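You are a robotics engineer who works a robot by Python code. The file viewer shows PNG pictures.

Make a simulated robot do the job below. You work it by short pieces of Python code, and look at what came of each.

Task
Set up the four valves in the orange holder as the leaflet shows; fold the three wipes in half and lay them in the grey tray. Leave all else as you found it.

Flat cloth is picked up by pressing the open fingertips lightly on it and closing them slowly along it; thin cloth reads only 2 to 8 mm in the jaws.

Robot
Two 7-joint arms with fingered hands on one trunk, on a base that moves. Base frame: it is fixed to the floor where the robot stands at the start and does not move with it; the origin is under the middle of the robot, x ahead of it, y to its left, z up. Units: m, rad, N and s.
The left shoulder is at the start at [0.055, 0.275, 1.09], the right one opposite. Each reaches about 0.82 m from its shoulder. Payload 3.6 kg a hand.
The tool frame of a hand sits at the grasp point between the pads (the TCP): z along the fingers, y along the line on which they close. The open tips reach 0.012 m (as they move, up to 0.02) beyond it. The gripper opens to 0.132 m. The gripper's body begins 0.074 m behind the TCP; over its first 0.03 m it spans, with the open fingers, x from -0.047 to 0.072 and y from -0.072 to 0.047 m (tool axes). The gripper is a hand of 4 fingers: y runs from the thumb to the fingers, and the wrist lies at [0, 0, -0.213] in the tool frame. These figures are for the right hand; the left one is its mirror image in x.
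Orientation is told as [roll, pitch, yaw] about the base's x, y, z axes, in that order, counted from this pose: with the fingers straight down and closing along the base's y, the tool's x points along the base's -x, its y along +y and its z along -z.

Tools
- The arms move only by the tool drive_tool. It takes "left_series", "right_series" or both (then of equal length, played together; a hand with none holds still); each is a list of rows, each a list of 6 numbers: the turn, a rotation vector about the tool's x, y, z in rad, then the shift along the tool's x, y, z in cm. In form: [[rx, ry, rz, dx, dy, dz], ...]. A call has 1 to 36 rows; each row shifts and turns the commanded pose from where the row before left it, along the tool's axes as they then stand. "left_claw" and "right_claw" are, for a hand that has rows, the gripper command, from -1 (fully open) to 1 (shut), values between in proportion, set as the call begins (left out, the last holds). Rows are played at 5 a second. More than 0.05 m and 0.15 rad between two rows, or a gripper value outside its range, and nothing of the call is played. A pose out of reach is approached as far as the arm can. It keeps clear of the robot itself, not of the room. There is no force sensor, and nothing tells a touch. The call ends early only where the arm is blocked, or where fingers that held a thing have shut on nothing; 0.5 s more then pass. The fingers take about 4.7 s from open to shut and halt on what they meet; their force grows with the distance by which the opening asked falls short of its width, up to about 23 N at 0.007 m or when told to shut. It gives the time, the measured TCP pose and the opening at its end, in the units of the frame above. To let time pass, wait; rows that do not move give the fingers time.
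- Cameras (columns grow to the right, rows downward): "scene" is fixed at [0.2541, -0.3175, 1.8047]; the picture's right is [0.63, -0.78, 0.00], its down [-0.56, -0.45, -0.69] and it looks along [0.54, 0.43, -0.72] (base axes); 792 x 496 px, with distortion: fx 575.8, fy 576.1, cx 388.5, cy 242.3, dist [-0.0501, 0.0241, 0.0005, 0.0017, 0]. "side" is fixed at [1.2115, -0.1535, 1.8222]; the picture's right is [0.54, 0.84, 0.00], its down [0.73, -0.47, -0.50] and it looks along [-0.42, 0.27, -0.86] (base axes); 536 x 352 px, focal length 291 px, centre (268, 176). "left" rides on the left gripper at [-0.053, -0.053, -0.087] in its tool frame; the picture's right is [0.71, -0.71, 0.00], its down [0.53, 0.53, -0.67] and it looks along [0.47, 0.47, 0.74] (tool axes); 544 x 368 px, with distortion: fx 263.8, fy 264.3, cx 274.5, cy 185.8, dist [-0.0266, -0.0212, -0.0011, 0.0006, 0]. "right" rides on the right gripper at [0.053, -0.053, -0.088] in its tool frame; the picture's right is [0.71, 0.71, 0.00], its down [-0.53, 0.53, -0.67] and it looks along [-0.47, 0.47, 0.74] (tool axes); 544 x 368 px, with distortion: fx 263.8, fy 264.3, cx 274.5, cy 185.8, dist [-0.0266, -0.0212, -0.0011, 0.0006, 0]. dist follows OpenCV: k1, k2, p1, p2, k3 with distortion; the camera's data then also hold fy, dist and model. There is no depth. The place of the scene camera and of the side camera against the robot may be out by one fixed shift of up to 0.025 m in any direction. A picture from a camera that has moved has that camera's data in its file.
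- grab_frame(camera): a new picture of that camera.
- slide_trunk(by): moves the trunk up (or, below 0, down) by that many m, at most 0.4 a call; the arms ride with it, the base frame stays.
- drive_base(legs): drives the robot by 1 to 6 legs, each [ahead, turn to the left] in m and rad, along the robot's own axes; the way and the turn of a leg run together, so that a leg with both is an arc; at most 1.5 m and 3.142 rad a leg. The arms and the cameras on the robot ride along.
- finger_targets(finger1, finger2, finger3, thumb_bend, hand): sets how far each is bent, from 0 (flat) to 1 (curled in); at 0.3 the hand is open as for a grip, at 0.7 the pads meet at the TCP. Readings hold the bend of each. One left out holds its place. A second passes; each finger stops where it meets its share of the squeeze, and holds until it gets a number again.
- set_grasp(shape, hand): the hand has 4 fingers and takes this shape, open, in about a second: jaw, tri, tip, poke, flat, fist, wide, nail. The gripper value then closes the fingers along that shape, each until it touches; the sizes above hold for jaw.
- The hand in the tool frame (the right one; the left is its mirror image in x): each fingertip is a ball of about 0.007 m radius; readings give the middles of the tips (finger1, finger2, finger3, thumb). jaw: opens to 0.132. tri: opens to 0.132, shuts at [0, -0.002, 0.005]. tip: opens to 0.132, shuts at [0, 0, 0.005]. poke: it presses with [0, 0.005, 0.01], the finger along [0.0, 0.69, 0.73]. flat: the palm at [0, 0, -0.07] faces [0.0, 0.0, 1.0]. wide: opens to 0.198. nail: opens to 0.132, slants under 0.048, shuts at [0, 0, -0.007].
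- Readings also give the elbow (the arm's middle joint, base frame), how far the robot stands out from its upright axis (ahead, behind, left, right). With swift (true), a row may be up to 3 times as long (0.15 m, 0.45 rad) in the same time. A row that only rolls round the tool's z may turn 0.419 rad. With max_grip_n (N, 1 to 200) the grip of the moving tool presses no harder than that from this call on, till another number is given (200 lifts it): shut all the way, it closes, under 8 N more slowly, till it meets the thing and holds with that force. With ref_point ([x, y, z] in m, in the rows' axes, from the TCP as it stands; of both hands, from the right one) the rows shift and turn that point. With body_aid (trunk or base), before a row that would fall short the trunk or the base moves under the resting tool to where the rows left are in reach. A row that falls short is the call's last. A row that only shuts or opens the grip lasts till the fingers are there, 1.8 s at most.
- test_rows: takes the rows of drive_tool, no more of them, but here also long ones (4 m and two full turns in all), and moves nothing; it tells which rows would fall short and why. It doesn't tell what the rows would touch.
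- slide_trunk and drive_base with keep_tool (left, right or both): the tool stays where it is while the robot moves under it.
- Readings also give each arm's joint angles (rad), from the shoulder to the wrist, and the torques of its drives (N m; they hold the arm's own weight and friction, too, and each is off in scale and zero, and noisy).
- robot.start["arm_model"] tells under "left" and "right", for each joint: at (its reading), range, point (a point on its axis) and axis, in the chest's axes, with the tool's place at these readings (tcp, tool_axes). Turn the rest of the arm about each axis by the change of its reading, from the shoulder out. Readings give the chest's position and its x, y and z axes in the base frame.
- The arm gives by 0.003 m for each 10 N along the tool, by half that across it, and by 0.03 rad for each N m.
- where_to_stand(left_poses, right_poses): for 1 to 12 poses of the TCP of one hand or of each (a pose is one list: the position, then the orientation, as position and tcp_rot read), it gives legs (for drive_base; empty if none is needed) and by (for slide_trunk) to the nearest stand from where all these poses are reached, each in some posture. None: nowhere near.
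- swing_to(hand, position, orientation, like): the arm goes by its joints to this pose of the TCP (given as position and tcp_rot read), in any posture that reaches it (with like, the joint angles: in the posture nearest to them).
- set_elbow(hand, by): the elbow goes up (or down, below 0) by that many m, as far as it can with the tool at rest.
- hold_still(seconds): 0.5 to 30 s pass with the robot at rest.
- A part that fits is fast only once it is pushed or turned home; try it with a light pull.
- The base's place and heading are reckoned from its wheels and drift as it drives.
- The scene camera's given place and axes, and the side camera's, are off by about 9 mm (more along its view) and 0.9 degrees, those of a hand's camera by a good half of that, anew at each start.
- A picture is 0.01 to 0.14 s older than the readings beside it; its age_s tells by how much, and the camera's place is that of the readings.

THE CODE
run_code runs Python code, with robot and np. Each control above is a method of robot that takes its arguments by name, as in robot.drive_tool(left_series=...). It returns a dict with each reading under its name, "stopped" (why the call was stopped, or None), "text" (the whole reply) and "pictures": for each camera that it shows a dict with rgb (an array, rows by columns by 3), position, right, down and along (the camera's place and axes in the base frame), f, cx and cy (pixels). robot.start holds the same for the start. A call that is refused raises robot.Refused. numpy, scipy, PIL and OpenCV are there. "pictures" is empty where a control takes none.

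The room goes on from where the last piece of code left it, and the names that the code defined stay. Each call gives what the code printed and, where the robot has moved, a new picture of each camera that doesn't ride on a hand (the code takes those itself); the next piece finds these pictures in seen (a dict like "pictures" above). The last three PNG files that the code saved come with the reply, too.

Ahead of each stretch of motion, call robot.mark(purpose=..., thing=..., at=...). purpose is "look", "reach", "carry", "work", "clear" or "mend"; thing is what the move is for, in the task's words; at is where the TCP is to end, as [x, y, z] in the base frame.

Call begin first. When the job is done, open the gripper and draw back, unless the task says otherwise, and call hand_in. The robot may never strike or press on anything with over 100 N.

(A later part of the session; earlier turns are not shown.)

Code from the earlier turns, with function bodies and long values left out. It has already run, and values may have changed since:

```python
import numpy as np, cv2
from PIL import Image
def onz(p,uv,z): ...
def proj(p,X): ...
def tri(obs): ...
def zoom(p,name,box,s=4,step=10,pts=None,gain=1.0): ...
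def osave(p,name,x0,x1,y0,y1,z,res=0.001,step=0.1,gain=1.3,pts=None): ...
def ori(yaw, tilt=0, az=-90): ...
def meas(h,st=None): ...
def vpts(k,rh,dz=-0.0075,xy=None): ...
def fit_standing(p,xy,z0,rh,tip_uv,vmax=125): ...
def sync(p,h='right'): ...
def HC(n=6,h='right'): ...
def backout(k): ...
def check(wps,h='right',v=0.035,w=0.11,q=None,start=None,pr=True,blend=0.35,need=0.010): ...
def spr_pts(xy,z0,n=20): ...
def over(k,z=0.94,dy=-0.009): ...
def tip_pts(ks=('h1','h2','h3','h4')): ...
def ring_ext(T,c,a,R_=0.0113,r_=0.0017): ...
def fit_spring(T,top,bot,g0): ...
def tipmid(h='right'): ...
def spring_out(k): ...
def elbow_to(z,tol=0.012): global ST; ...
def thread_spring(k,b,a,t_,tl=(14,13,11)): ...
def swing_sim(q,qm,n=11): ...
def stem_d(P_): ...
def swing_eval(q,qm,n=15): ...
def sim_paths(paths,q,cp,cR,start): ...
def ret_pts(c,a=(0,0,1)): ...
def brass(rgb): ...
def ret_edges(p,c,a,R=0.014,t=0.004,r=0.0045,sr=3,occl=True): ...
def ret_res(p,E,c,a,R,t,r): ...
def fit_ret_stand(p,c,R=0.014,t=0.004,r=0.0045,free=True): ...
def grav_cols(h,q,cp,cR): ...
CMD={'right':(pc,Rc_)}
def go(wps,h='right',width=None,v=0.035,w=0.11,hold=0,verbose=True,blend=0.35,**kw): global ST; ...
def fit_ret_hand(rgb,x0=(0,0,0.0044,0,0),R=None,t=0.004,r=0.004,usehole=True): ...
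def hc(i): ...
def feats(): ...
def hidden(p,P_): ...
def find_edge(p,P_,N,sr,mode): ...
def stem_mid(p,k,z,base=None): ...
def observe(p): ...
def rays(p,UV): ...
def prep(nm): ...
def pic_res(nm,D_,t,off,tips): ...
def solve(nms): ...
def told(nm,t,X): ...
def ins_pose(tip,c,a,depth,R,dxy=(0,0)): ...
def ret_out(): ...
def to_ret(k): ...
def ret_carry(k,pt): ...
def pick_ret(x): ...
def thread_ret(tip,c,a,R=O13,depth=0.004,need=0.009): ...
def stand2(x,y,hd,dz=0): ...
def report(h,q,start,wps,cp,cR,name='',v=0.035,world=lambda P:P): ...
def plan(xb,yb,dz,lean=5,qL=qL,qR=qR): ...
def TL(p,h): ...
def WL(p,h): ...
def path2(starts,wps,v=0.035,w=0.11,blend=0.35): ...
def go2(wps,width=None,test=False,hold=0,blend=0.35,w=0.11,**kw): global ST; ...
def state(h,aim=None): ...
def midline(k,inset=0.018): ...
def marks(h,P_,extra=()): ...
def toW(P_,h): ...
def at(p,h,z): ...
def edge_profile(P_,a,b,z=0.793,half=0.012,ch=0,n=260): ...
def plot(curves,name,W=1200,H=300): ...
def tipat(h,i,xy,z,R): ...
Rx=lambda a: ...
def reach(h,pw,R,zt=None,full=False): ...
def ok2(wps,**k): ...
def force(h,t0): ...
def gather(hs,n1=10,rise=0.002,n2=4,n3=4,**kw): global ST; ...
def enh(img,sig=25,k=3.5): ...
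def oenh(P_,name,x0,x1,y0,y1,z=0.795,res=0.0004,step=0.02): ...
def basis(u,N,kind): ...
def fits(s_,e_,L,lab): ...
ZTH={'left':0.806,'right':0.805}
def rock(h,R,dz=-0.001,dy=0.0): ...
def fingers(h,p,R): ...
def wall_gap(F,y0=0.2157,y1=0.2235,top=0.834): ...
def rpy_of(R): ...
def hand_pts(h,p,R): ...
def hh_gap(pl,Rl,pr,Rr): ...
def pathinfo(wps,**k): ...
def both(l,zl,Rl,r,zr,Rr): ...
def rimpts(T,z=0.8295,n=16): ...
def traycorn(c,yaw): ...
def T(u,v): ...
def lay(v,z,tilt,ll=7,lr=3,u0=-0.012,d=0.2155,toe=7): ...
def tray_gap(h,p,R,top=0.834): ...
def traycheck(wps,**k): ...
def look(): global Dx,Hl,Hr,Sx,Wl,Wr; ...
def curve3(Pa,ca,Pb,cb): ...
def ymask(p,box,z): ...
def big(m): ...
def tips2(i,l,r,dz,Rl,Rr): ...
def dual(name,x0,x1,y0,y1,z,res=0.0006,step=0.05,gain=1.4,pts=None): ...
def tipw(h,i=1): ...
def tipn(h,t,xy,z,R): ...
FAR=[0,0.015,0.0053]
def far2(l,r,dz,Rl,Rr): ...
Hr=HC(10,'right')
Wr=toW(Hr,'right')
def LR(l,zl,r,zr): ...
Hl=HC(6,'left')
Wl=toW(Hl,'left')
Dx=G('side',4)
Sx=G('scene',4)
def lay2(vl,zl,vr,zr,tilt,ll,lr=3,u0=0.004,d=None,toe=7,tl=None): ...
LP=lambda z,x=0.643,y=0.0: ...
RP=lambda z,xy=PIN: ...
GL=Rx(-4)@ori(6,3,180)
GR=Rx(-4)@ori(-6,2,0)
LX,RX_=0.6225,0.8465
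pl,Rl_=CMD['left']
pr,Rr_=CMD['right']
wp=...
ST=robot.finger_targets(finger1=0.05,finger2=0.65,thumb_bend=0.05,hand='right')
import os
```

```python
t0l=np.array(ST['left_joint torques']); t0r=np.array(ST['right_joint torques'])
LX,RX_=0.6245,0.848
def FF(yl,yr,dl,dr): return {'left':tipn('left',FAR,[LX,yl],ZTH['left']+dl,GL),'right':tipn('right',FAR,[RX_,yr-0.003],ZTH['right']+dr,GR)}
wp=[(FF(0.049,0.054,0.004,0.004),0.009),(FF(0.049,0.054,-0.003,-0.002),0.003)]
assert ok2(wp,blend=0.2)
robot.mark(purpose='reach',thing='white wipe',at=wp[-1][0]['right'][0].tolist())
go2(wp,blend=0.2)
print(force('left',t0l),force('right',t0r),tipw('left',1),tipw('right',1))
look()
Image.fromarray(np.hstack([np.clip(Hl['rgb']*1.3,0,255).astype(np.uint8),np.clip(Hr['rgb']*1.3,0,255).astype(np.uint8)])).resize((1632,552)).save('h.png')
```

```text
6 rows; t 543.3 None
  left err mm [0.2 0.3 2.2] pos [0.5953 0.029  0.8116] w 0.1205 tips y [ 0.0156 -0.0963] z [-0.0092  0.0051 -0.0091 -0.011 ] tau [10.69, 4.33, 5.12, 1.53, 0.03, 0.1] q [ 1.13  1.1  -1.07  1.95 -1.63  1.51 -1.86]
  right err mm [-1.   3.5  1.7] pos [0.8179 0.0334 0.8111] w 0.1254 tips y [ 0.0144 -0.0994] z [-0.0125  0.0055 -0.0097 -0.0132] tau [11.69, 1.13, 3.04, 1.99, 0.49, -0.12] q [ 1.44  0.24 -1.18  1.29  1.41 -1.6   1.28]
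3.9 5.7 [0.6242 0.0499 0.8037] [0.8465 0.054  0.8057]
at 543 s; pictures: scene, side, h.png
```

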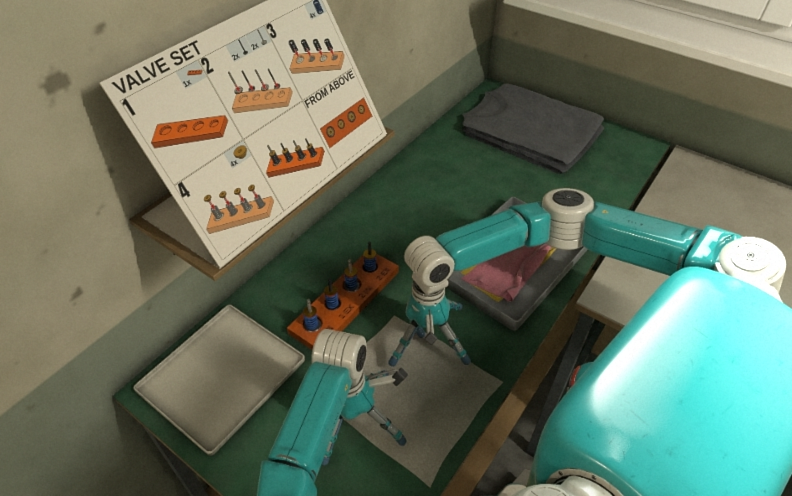

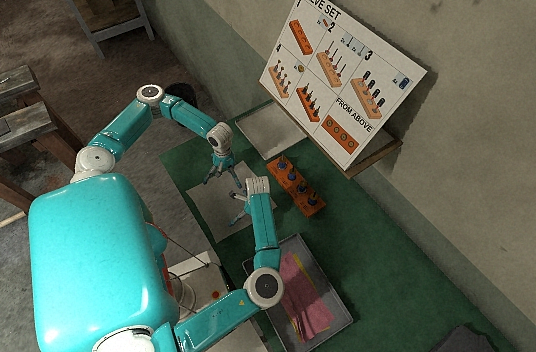

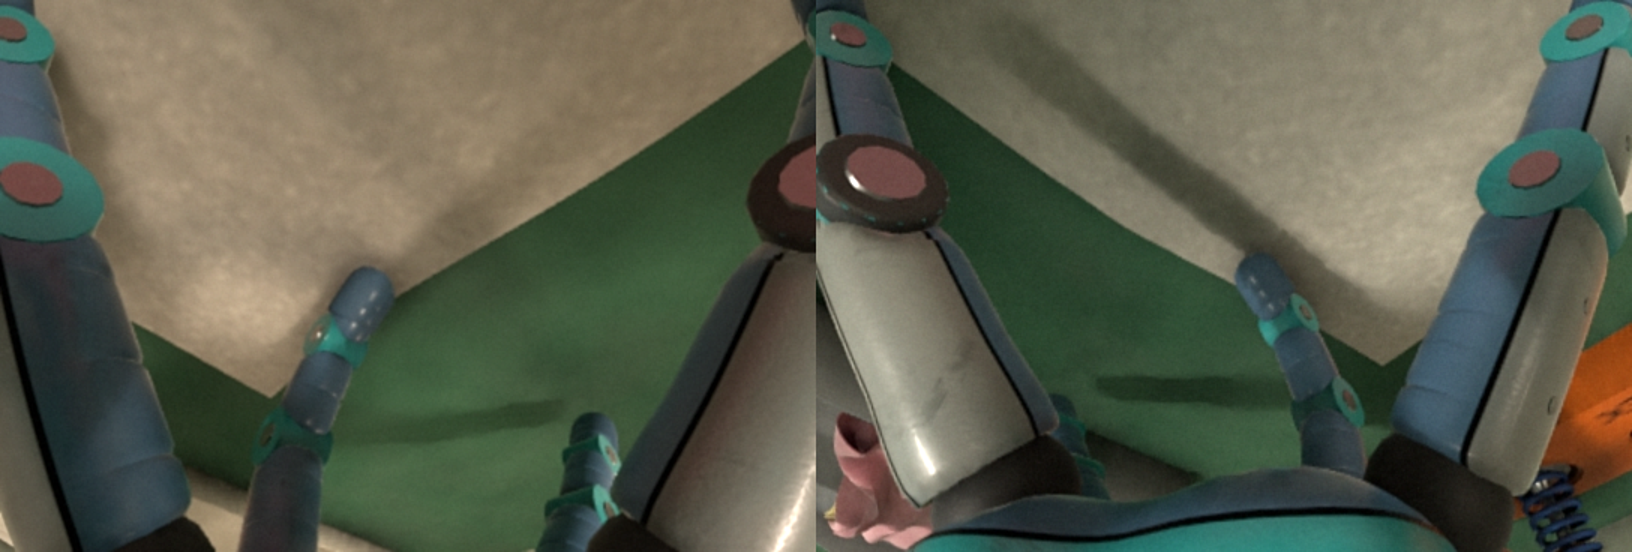

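```python
wp=[(FF(0.002,0.007,-0.003,-0.0017),0.008)]
assert ok2(wp,blend=0.2)
robot.mark(purpose='work',thing='white wipe',at=wp[-1][0]['right'][0].tolist())
go2(wp,blend=0.2)
print(force('left',t0l),force('right',t0r),tipw('left',1),tipw('right',1))
look()
dual('o.png',0.55,0.95,-0.19,0.22,0.794,res=0.0008)
zoom(Sx,'s.png',(320,300,520,496),s=5,step=20,gain=1.6)
Image.fromarray(np.hstack([np.clip(Hl['rgb']*1.3,0,255).astype(np.uint8),np.clip(Hr['rgb']*1.3,0,255).astype(np.uint8)])).resize((1632,552)).save('h.png')
```

```text
8 rows; t 545.2 None
  left err mm [0.6 2.1 3.2] pos [ 0.596  -0.0162  0.8126] w 0.1205 tips y [ 0.0165 -0.0963] z [-0.0092  0.0058 -0.0091 -0.011 ] tau [8.24, 3.89, 4.04, 1.4, 0.59, 0.59] q [ 1.09  1.16 -1.06  2.14 -1.65  1.5  -1.73]
  right err mm [-0.6  4.9  2.8] pos [ 0.8186 -0.0122  0.8125] w 0.1233 tips y [ 0.0193 -0.096 ] z [-0.0125  0.0059 -0.0097 -0.0113] tau [9.41, 0.42, 2.15, 2.45, 1.2, -0.3] q [ 1.4   0.3  -1.18  1.52  1.4  -1.62  1.45]
10.2 10.5 [0.6257 0.0057 0.8042] [0.8484 0.0132 0.8064]
at 545 s; pictures: scene, side, o.png, s.png, h.png
```

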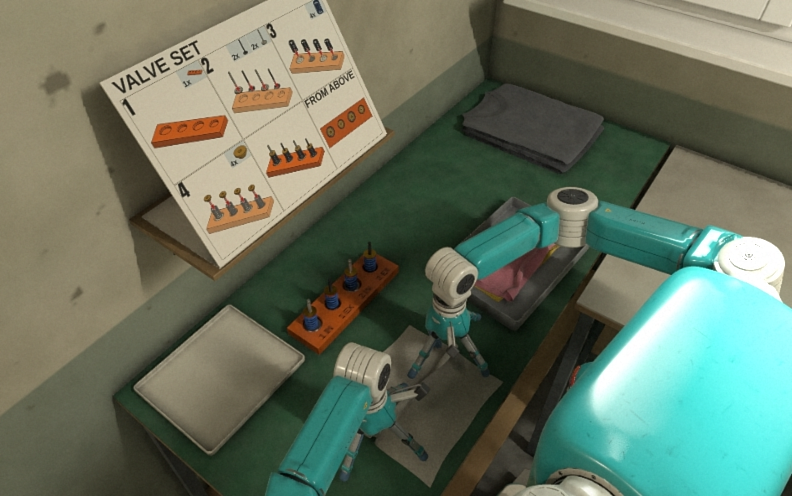

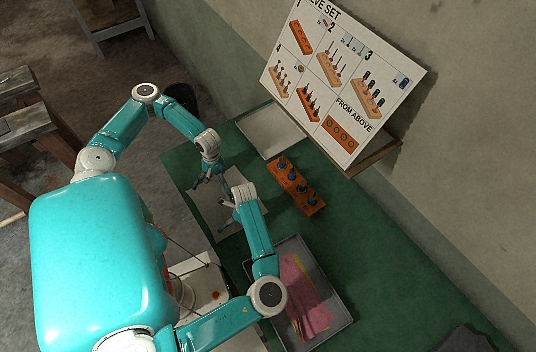

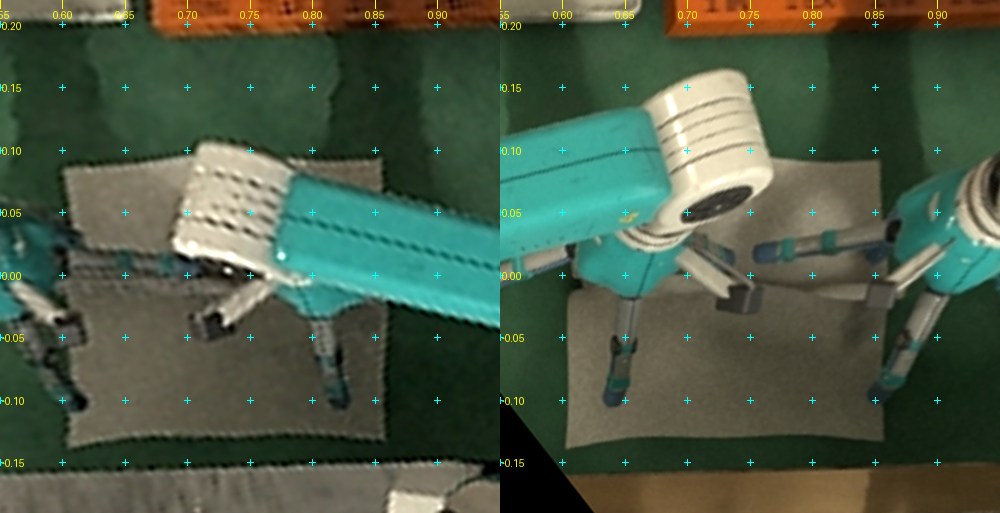

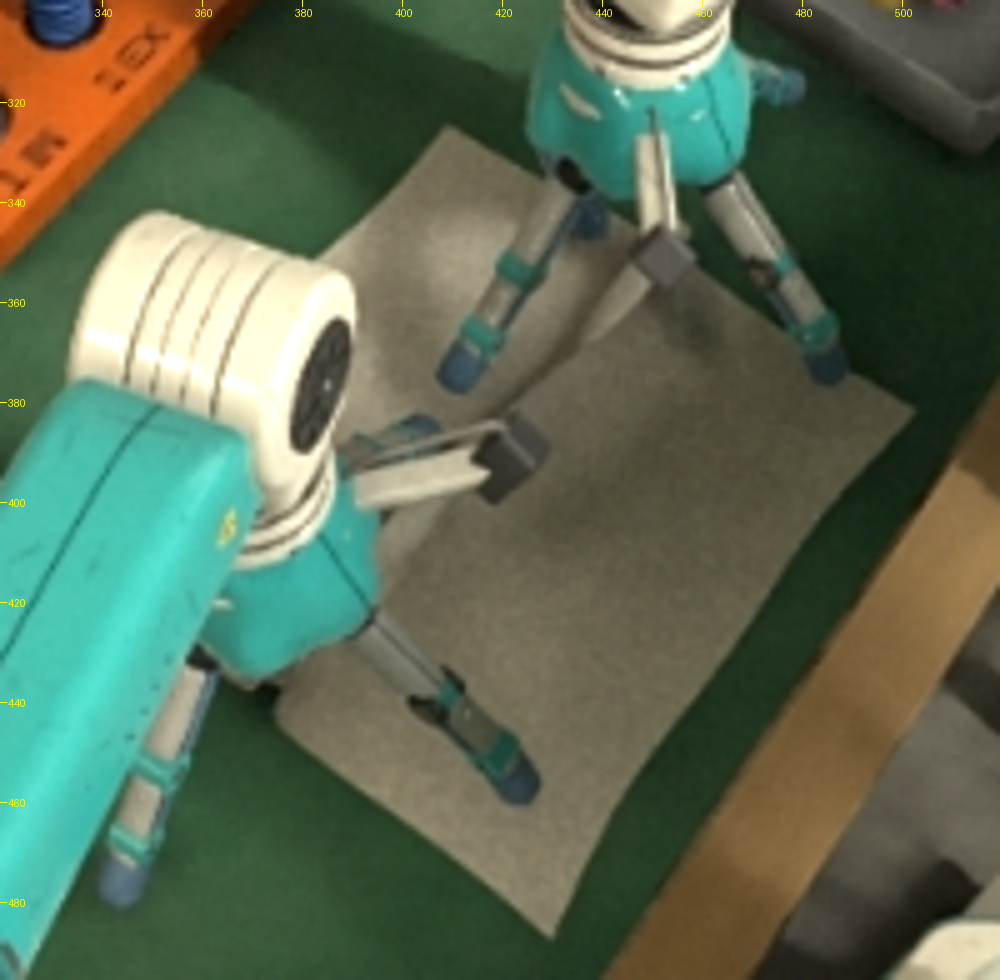

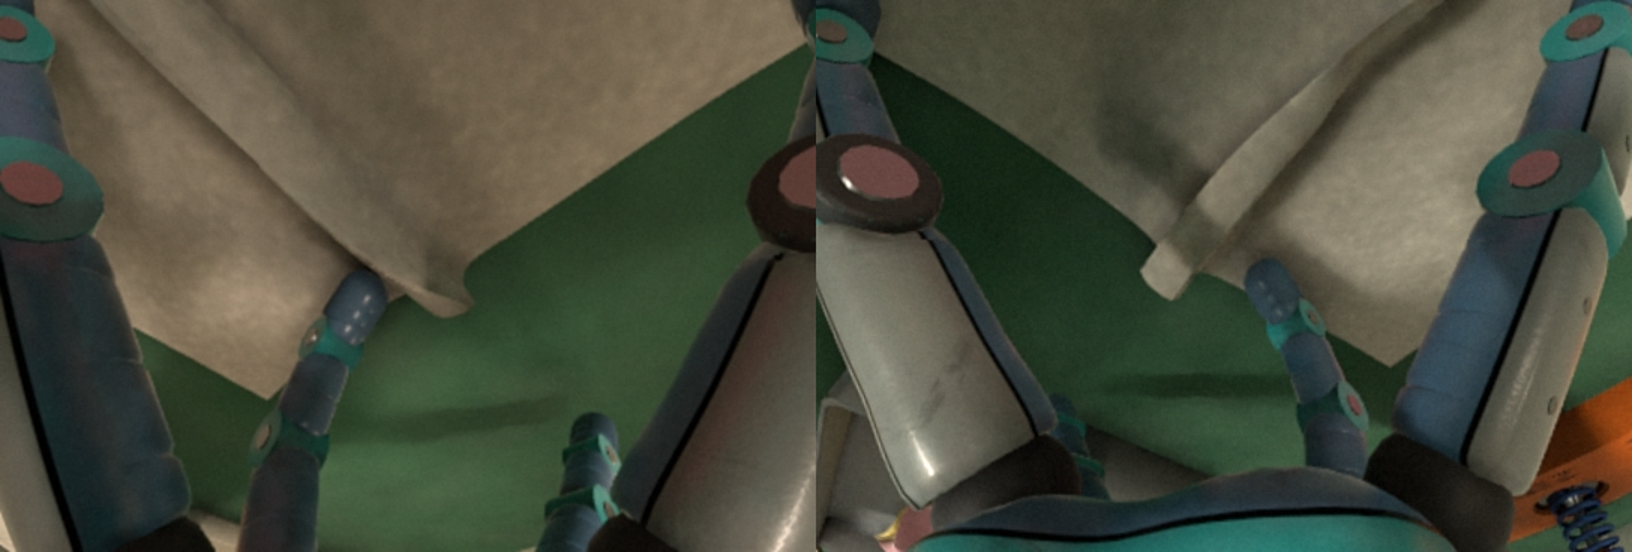

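```python
robot.mark(purpose='reach',thing='white wipe',at=CMD['right'][0].tolist())
ST=robot.finger_targets(thumb_bend=0.47,hand='left')
ST=robot.finger_targets(thumb_bend=0.47,hand='right')
for h in ('left','right'): state(h); print(ST[h+'_bend'],tipw(h,1),tipw(h,3))
GL2=Rx(1.4)@ori(6,3,180); GR2=Rx(1.4)@ori(-6,2,0)
for h,R in (('left',GL2),('right',GR2)):
    p,_=rock(h,R); ft=np.array(ST[h+'_fingertips']); print(h,p,CMD[h][0],'far z',(p+R@ft[1])[2],'thumb z',(p+R@ft[3])[2])
```

```text
left err mm [0.4 1.7 2.9] pos [ 0.5958 -0.0166  0.8123] w 0.0915 tips y [ 0.0179 -0.0449] z [-0.0092  0.006  -0.0091  0.0053] tau [8.24, 4.19, 3.74, 1.68, 0.53, 0.59] q [ 1.09  1.16 -1.06  2.14 -1.64  1.5  -1.73]
[0.05, 0.63, 0.06, 0.47] [0.6242 0.0065 0.8035] [ 0.6308 -0.0557  0.8085]
  right err mm [-0.6  4.9  2.8] pos [ 0.8186 -0.0122  0.8125] w 0.0959 tips y [ 0.0193 -0.0471] z [-0.0125  0.0059 -0.0097  0.0062] tau [9.61, 0.24, 2.13, 2.69, 1.2, -0.31] q [ 1.4   0.3  -1.18  1.52  1.4  -1.62  1.45]
[0.0, 0.63, 0.05, 0.46] [0.8484 0.0132 0.8064] [ 0.8399 -0.0526  0.8102]
left [ 0.5958 -0.0172  0.8111] [ 0.5954 -0.0183  0.8094] far z 0.8054509000175685 thumb z 0.805
right [ 0.8186 -0.0127  0.8112] [ 0.8192 -0.0171  0.8097] far z 0.8056374563591833 thumb z 0.804
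at 548 s; pictures: scene, side
```

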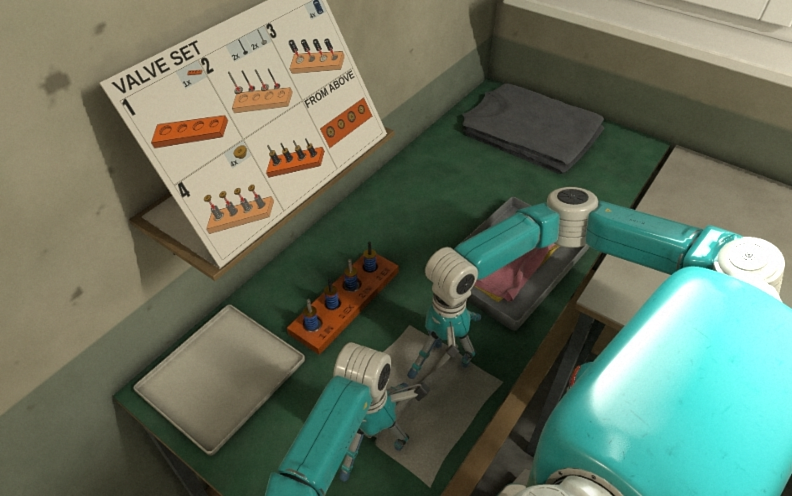

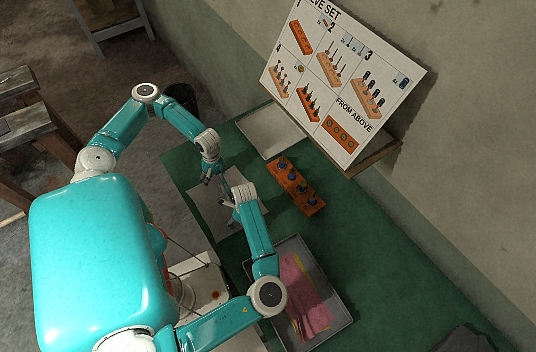

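```python
GR2=Rx(1.0)@ori(-6,2,0)
wp=[({'left':rock('left',GL2,dz=-0.0019),'right':rock('right',GR2,dz=-0.0013,dy=-0.003)},0.003)]
assert ok2(wp,blend=0.15,w=0.04)
go2(wp,blend=0.15,w=0.04)
print(force('left',t0l),force('right',t0r))
for h in ('left','right'): print(ST[h+'_bend'],tipw(h,1),tipw(h,3))
look()
Image.fromarray(np.hstack([np.clip(Hl['rgb']*1.3,0,255).astype(np.uint8),np.clip(Hr['rgb']*1.3,0,255).astype(np.uint8)])).resize((1632,552)).save('h.png')
```

```text
3 rows; t 548.7 None
  left err mm [ 0.3 -0.8  1.4] pos [ 0.5961 -0.018   0.8116] w 0.0913 tips y [ 0.0161 -0.0449] z [-0.0092  0.0052 -0.0091  0.0053] tau [9.96, 3.9, 5.2, 0.39, -0.3, 0.27] q [ 1.08  1.17 -1.07  2.21 -1.74  1.48 -1.67]
  right err mm [-0.   2.7  0.4] pos [ 0.8186 -0.013   0.8109] w 0.095 tips y [ 0.016  -0.0447] z [-0.0125  0.0051 -0.0097  0.0051] tau [12.27, 1.05, 4.17, 1.76, 0.29, 0.04] q [ 1.4   0.31 -1.2   1.59  1.33 -1.6   1.5 ]
5.9 3.5
[0.05, 0.65, 0.06, 0.47] [0.6255 0.0039 0.8051] [ 0.6311 -0.0568  0.8042]
[0.0, 0.64, 0.05, 0.47] [0.8475 0.0096 0.807 ] [ 0.8408 -0.0507  0.8062]
at 549 s; pictures: scene, side, h.png
```

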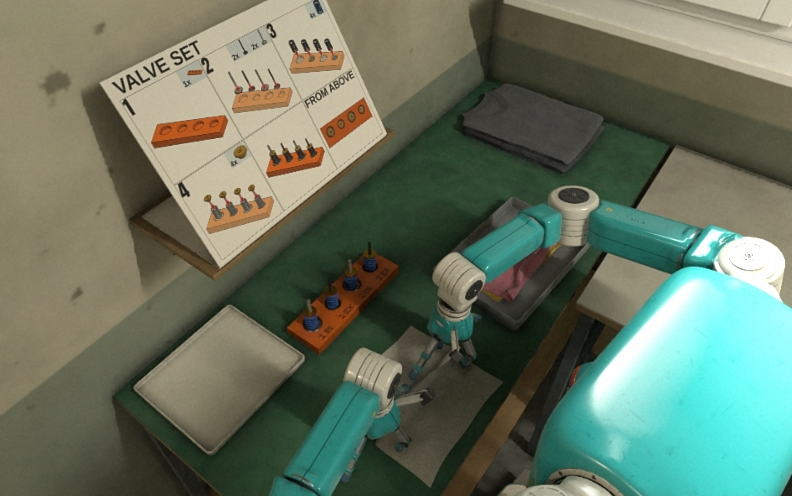

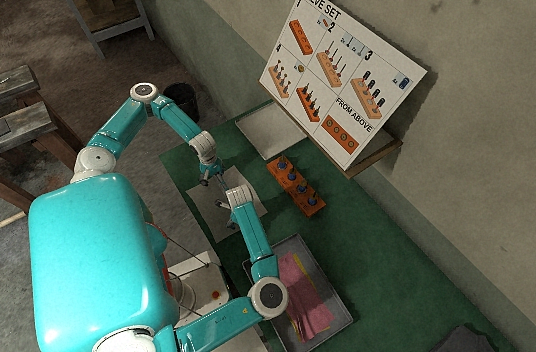

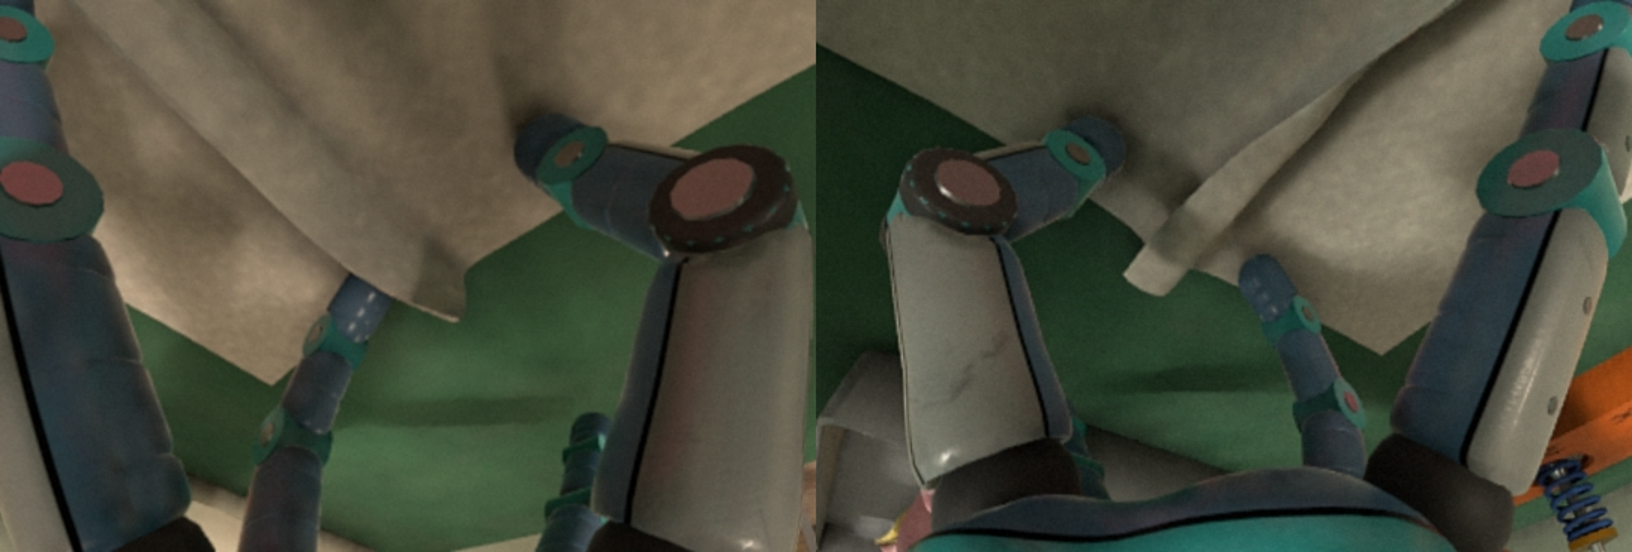

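```python
robot.mark(purpose='work',thing='white wipe',at=CMD['right'][0].tolist())
ST=robot.finger_targets(finger2=0.74,thumb_bend=0.74,hand='left')
ST=robot.finger_targets(finger2=0.74,thumb_bend=0.74,hand='right')
for h in ('left','right'): state(h); print(ST[h+'_bend'],tipw(h,1),tipw(h,3))
look()
dual('o.png',0.55,0.95,-0.19,0.22,0.794,res=0.0008)
zoom(Sx,'s.png',(320,300,520,496),s=5,step=20,gain=1.6)
Image.fromarray(np.hstack([np.clip(Hl['rgb']*1.3,0,255).astype(np.uint8),np.clip(Hr['rgb']*1.3,0,255).astype(np.uint8)])).resize((1632,552)).save('h.png')
```

```text
left err mm [ 0.3 -1.3  1. ] pos [ 0.5961 -0.0185  0.8112] w 0.0819 tips y [ 0.0032 -0.006 ] z [-0.0092  0.0023 -0.0091  0.0054] tau [11.16, 5.46, 5.51, 1.11, -0.62, 0.3] q [ 1.08  1.17 -1.07  2.21 -1.74  1.48 -1.67]
[0.05, 0.73, 0.06, 0.7] [ 0.6263 -0.0095  0.8074] [ 0.6272 -0.0186  0.8041]
  right err mm [-0.9  1.3  1.4] pos [ 0.8177 -0.0144  0.8119] w 0.0865 tips y [ 0.0025 -0.0122] z [-0.0125  0.0007 -0.0097  0.0054] tau [11.81, 3.11, 3.41, 1.28, -0.47, -0.03] q [ 1.4   0.31 -1.2   1.59  1.34 -1.6   1.5 ]
[0.0, 0.74, 0.05, 0.68] [ 0.846  -0.0054  0.8122] [ 0.8432 -0.0198  0.8074]
at 552 s; pictures: scene, side, o.png, s.png, h.png
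```

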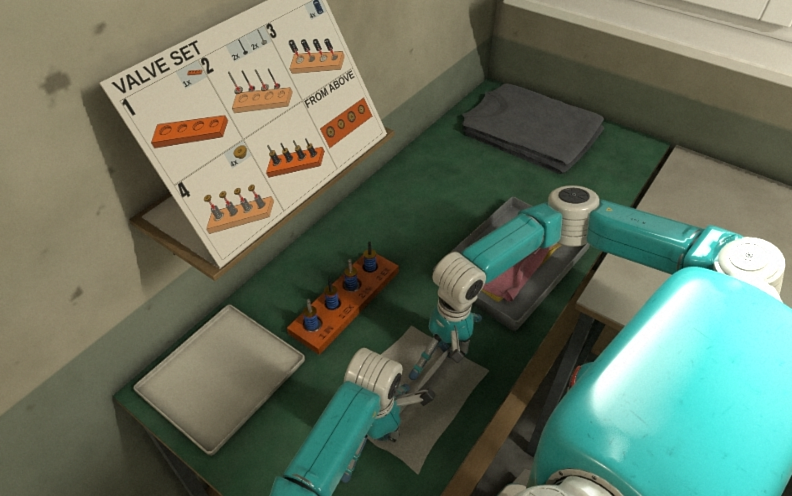

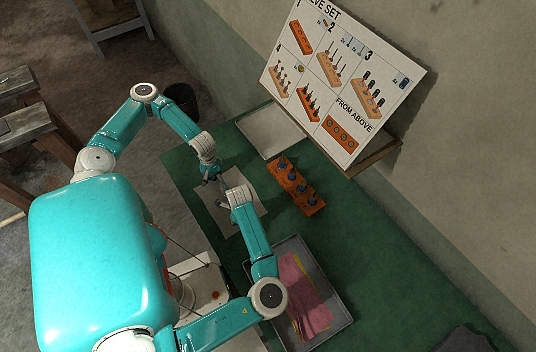

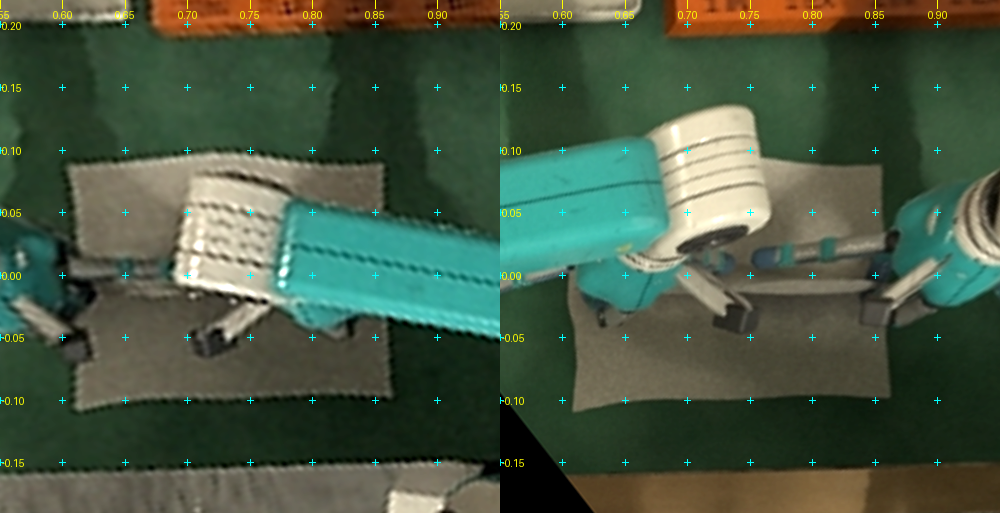

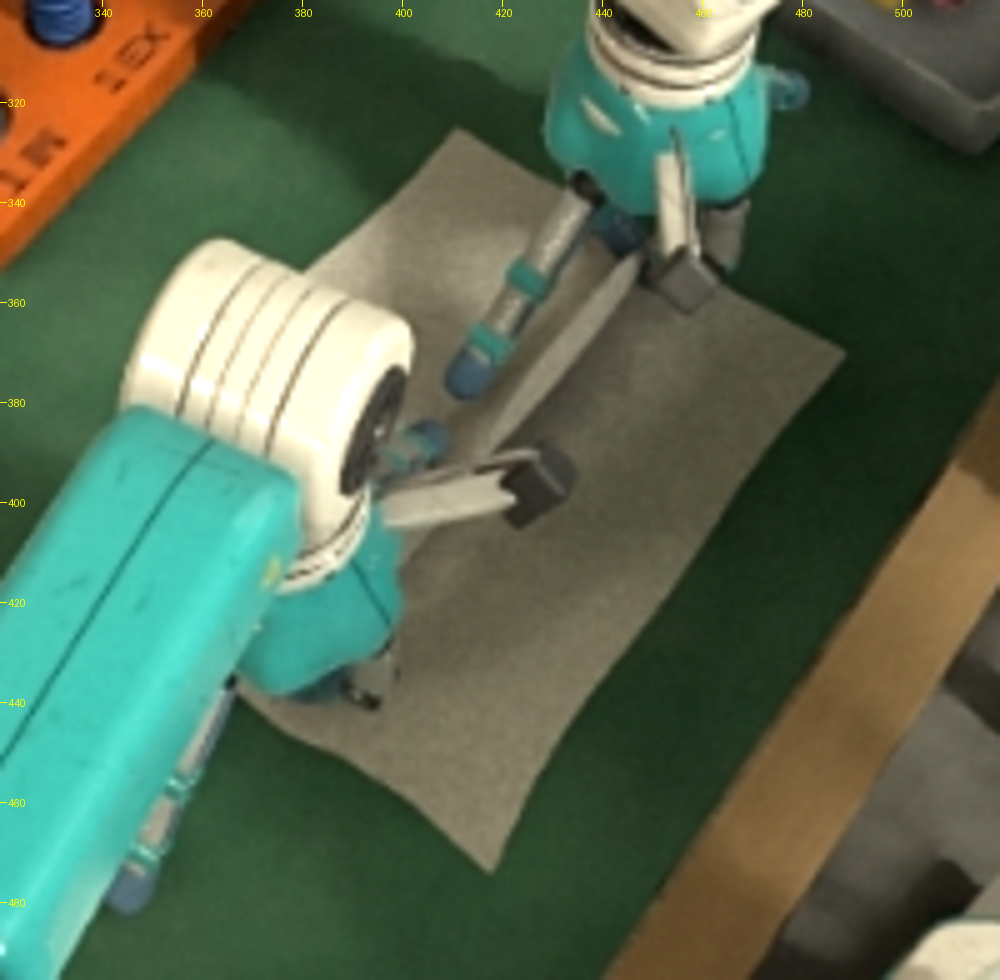

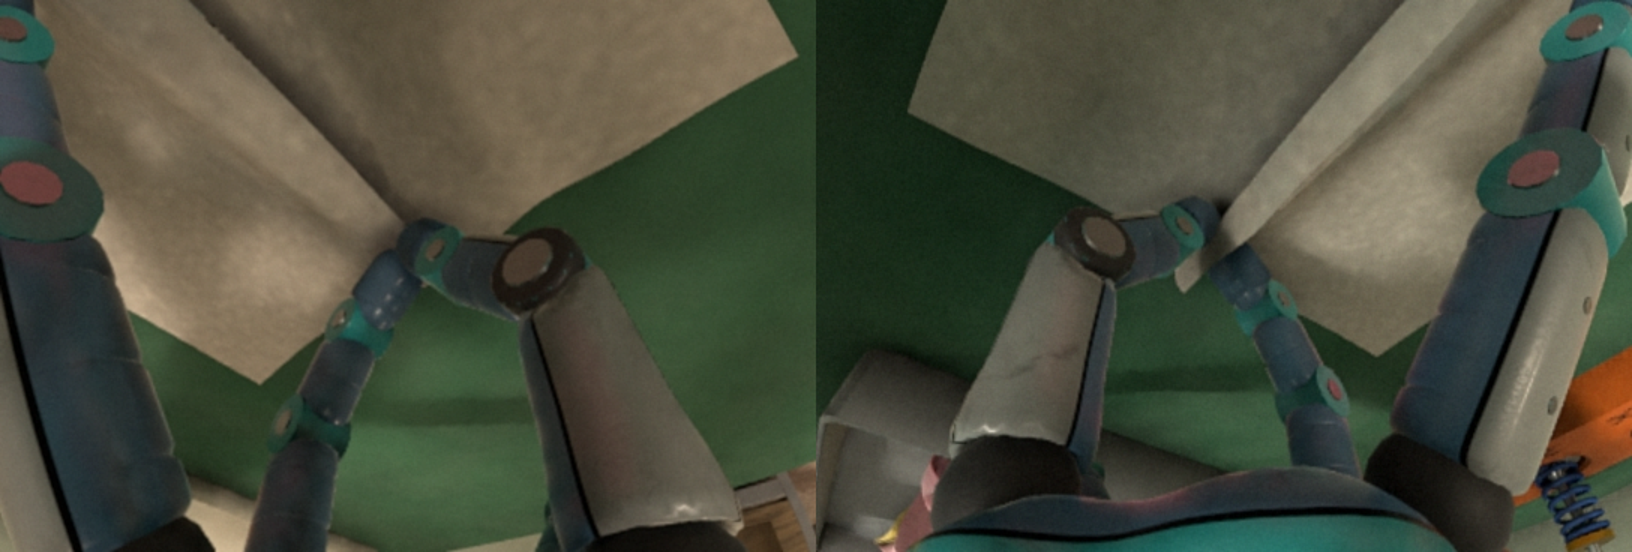

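```python
pl,Rl_=CMD['left']; pr,Rr_=CMD['right']
print(np.linalg.norm(WL(meas('left')[0],'left')-WL(meas('right')[0],'right')))
wp=[({'left':(pl+[0,0,0.012],Rl_),'right':(pr+[0,0,0.012],Rr_)},0.006),({'left':(pl+[0,0,0.05],Rl_),'right':(pr+[0,0,0.05],Rr_)},0.012)]
assert ok2(wp,blend=0.2)
robot.mark(purpose='carry',thing='white wipe',at=wp[-1][0]['right'][0].tolist())
go2(wp,blend=0.2)
look()
zoom(Sx,'s.png',(320,280,520,496),s=4.5,step=20,gain=1.6)
Image.fromarray(np.hstack([np.clip(Hl['rgb']*1.3,0,255).astype(np.uint8),np.clip(Hr['rgb']*1.3,0,255).astype(np.uint8)])).resize((1632,552)).save('h.png')
```

```text
0.2184230504870724
7 rows; t 553.4 None
  left err mm [-0.1  0.3  0.8] pos [ 0.5957 -0.0169  0.861 ] w 0.0819 tips y [ 0.0032 -0.006 ] z [-0.0092  0.0023 -0.0091  0.0054] tau [10.75, 4.64, 6.47, 0.3, -0.39, 0.18] q [ 1.16  1.21 -1.    2.23 -1.6   1.55 -1.66]
  right err mm [-0.   2.4 -0.1] pos [ 0.8186 -0.0133  0.8604] w 0.0862 tips y [ 0.0035 -0.0103] z [-0.0125  0.0015 -0.0097  0.0057] tau [13.72, 2.35, 5.25, 1.16, 0.12, -0.07] q [ 1.48  0.34 -1.14  1.62  1.43 -1.66  1.52]
at 554 s; pictures: scene, side, s.png, h.png
```

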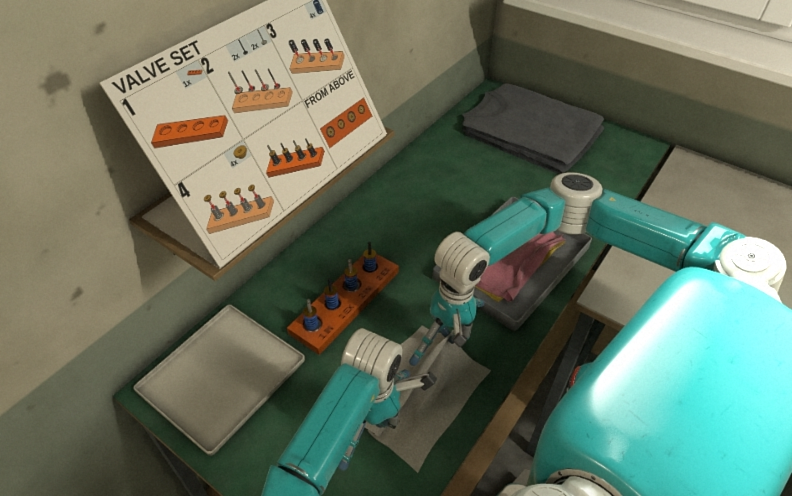

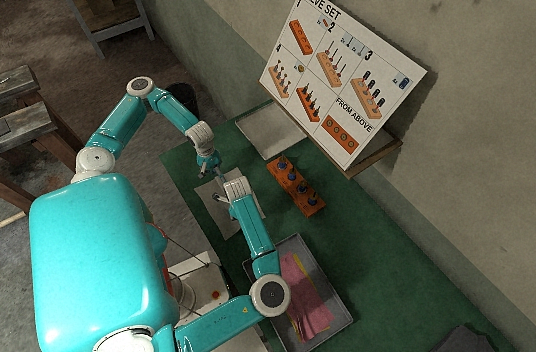

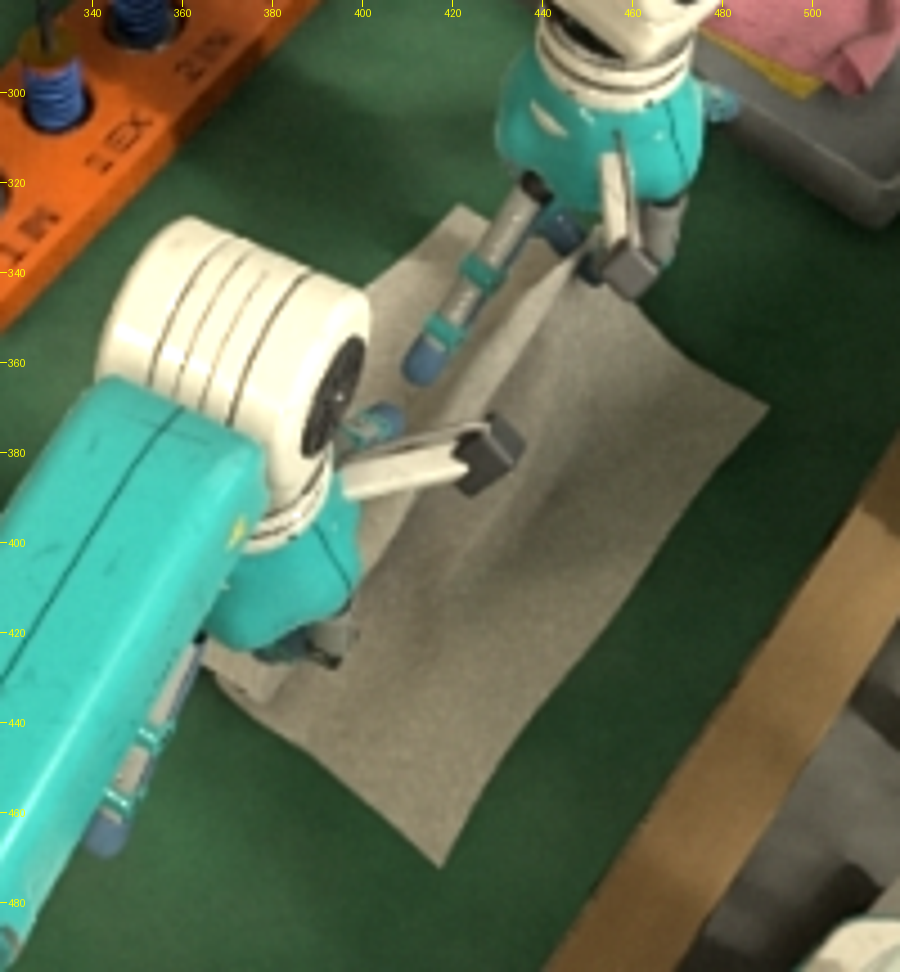

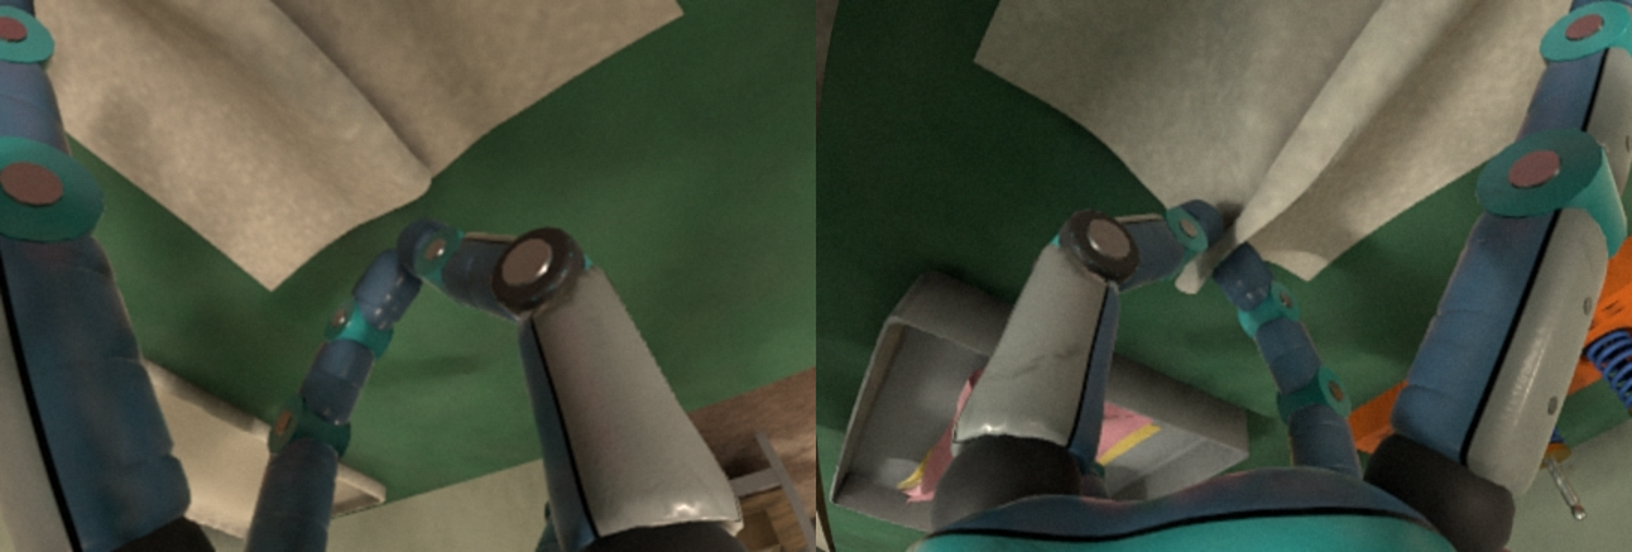

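```python
zoom(Hl,'hl.png',(120,0,400,220),s=4,step=20,gain=1.6)
osave(Wl,'o1.png',0.58,0.76,-0.13,0.11,0.797,0.0003,0.02,1.5,pts=[tipw('left',1),tipw('left',3)])
zoom(Sx,'s.png',(350,390,440,480),s=10,step=10,gain=1.8)
```

```text
at 554 s; pictures: hl.png, o1.png, s.png
```

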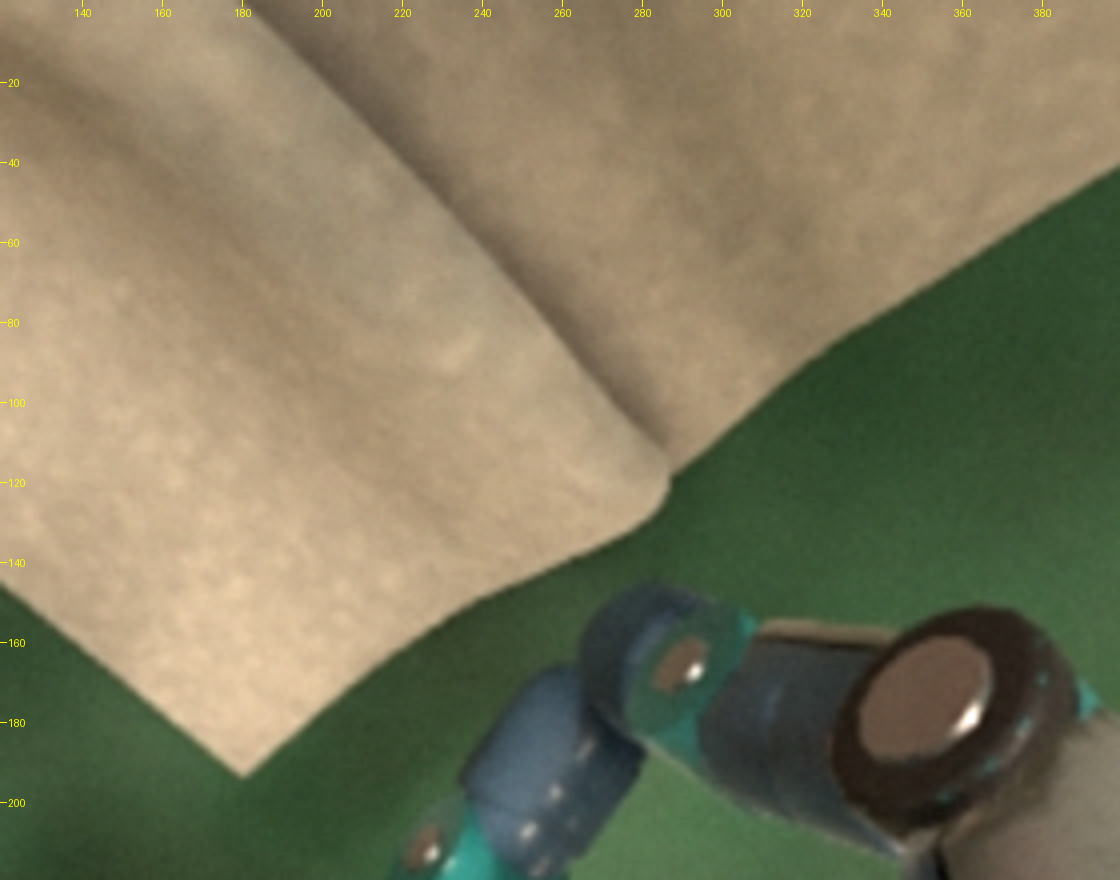

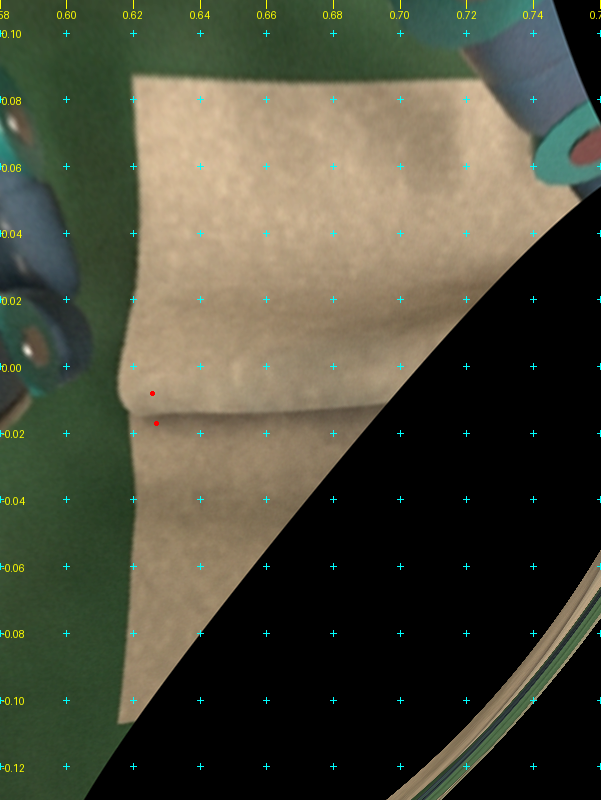

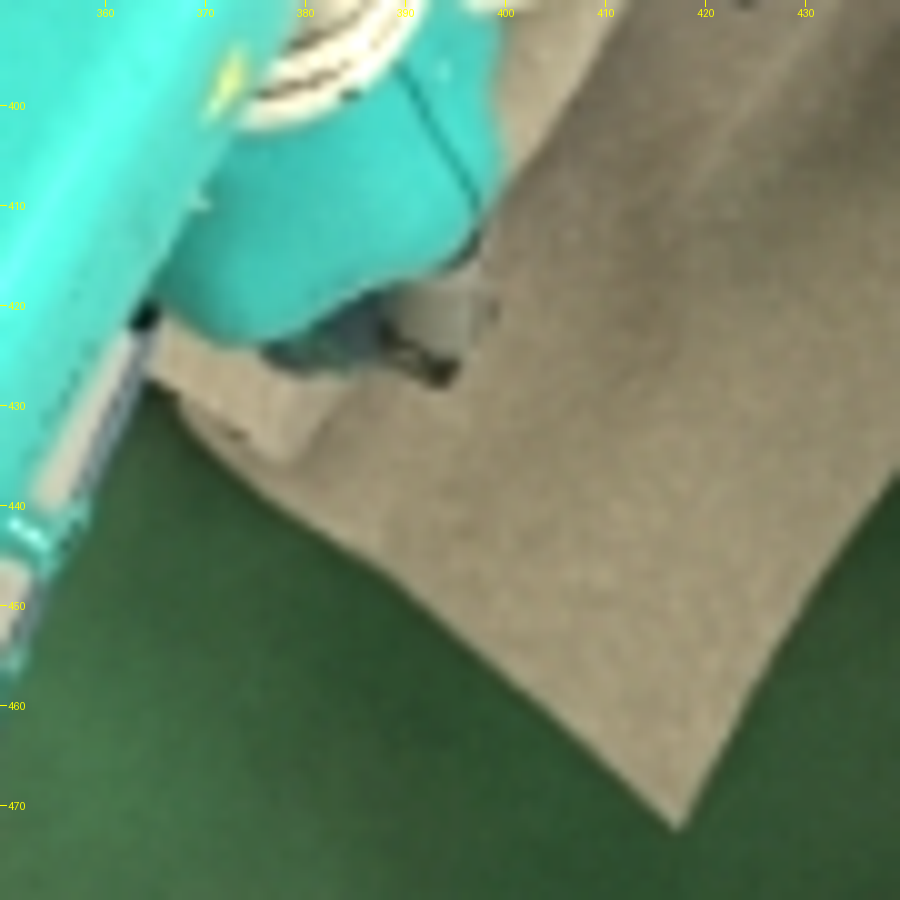

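```python
print('far',tri([(Wr,(328,186)),(Sx,(421.5,324.5))]),'near',tri([(Wr,(106,41)),(Sx,(490,369.5))]))
print(tipw('right',1),tipw('right',3))
zoom(Hr,'hr.png',(90,0,450,230),s=3.2,step=20,gain=1.7)
zoom(Sx,'s.png',(405,305,505,405),s=10,step=10,gain=1.8)
zoom(Dx,'d.png',(185,160,285,250),s=10,step=10,gain=1.5)
```

```text
far (array([0.8704, 0.072 , 0.7936]), [0.0006, 0.0006]) near (array([ 0.8663, -0.0989,  0.7941]), [0.0017, 0.0017])
[ 0.8454 -0.0028  0.8597] [ 0.8441 -0.0165  0.8553]
at 554 s; pictures: hr.png, s.png, d.png
```

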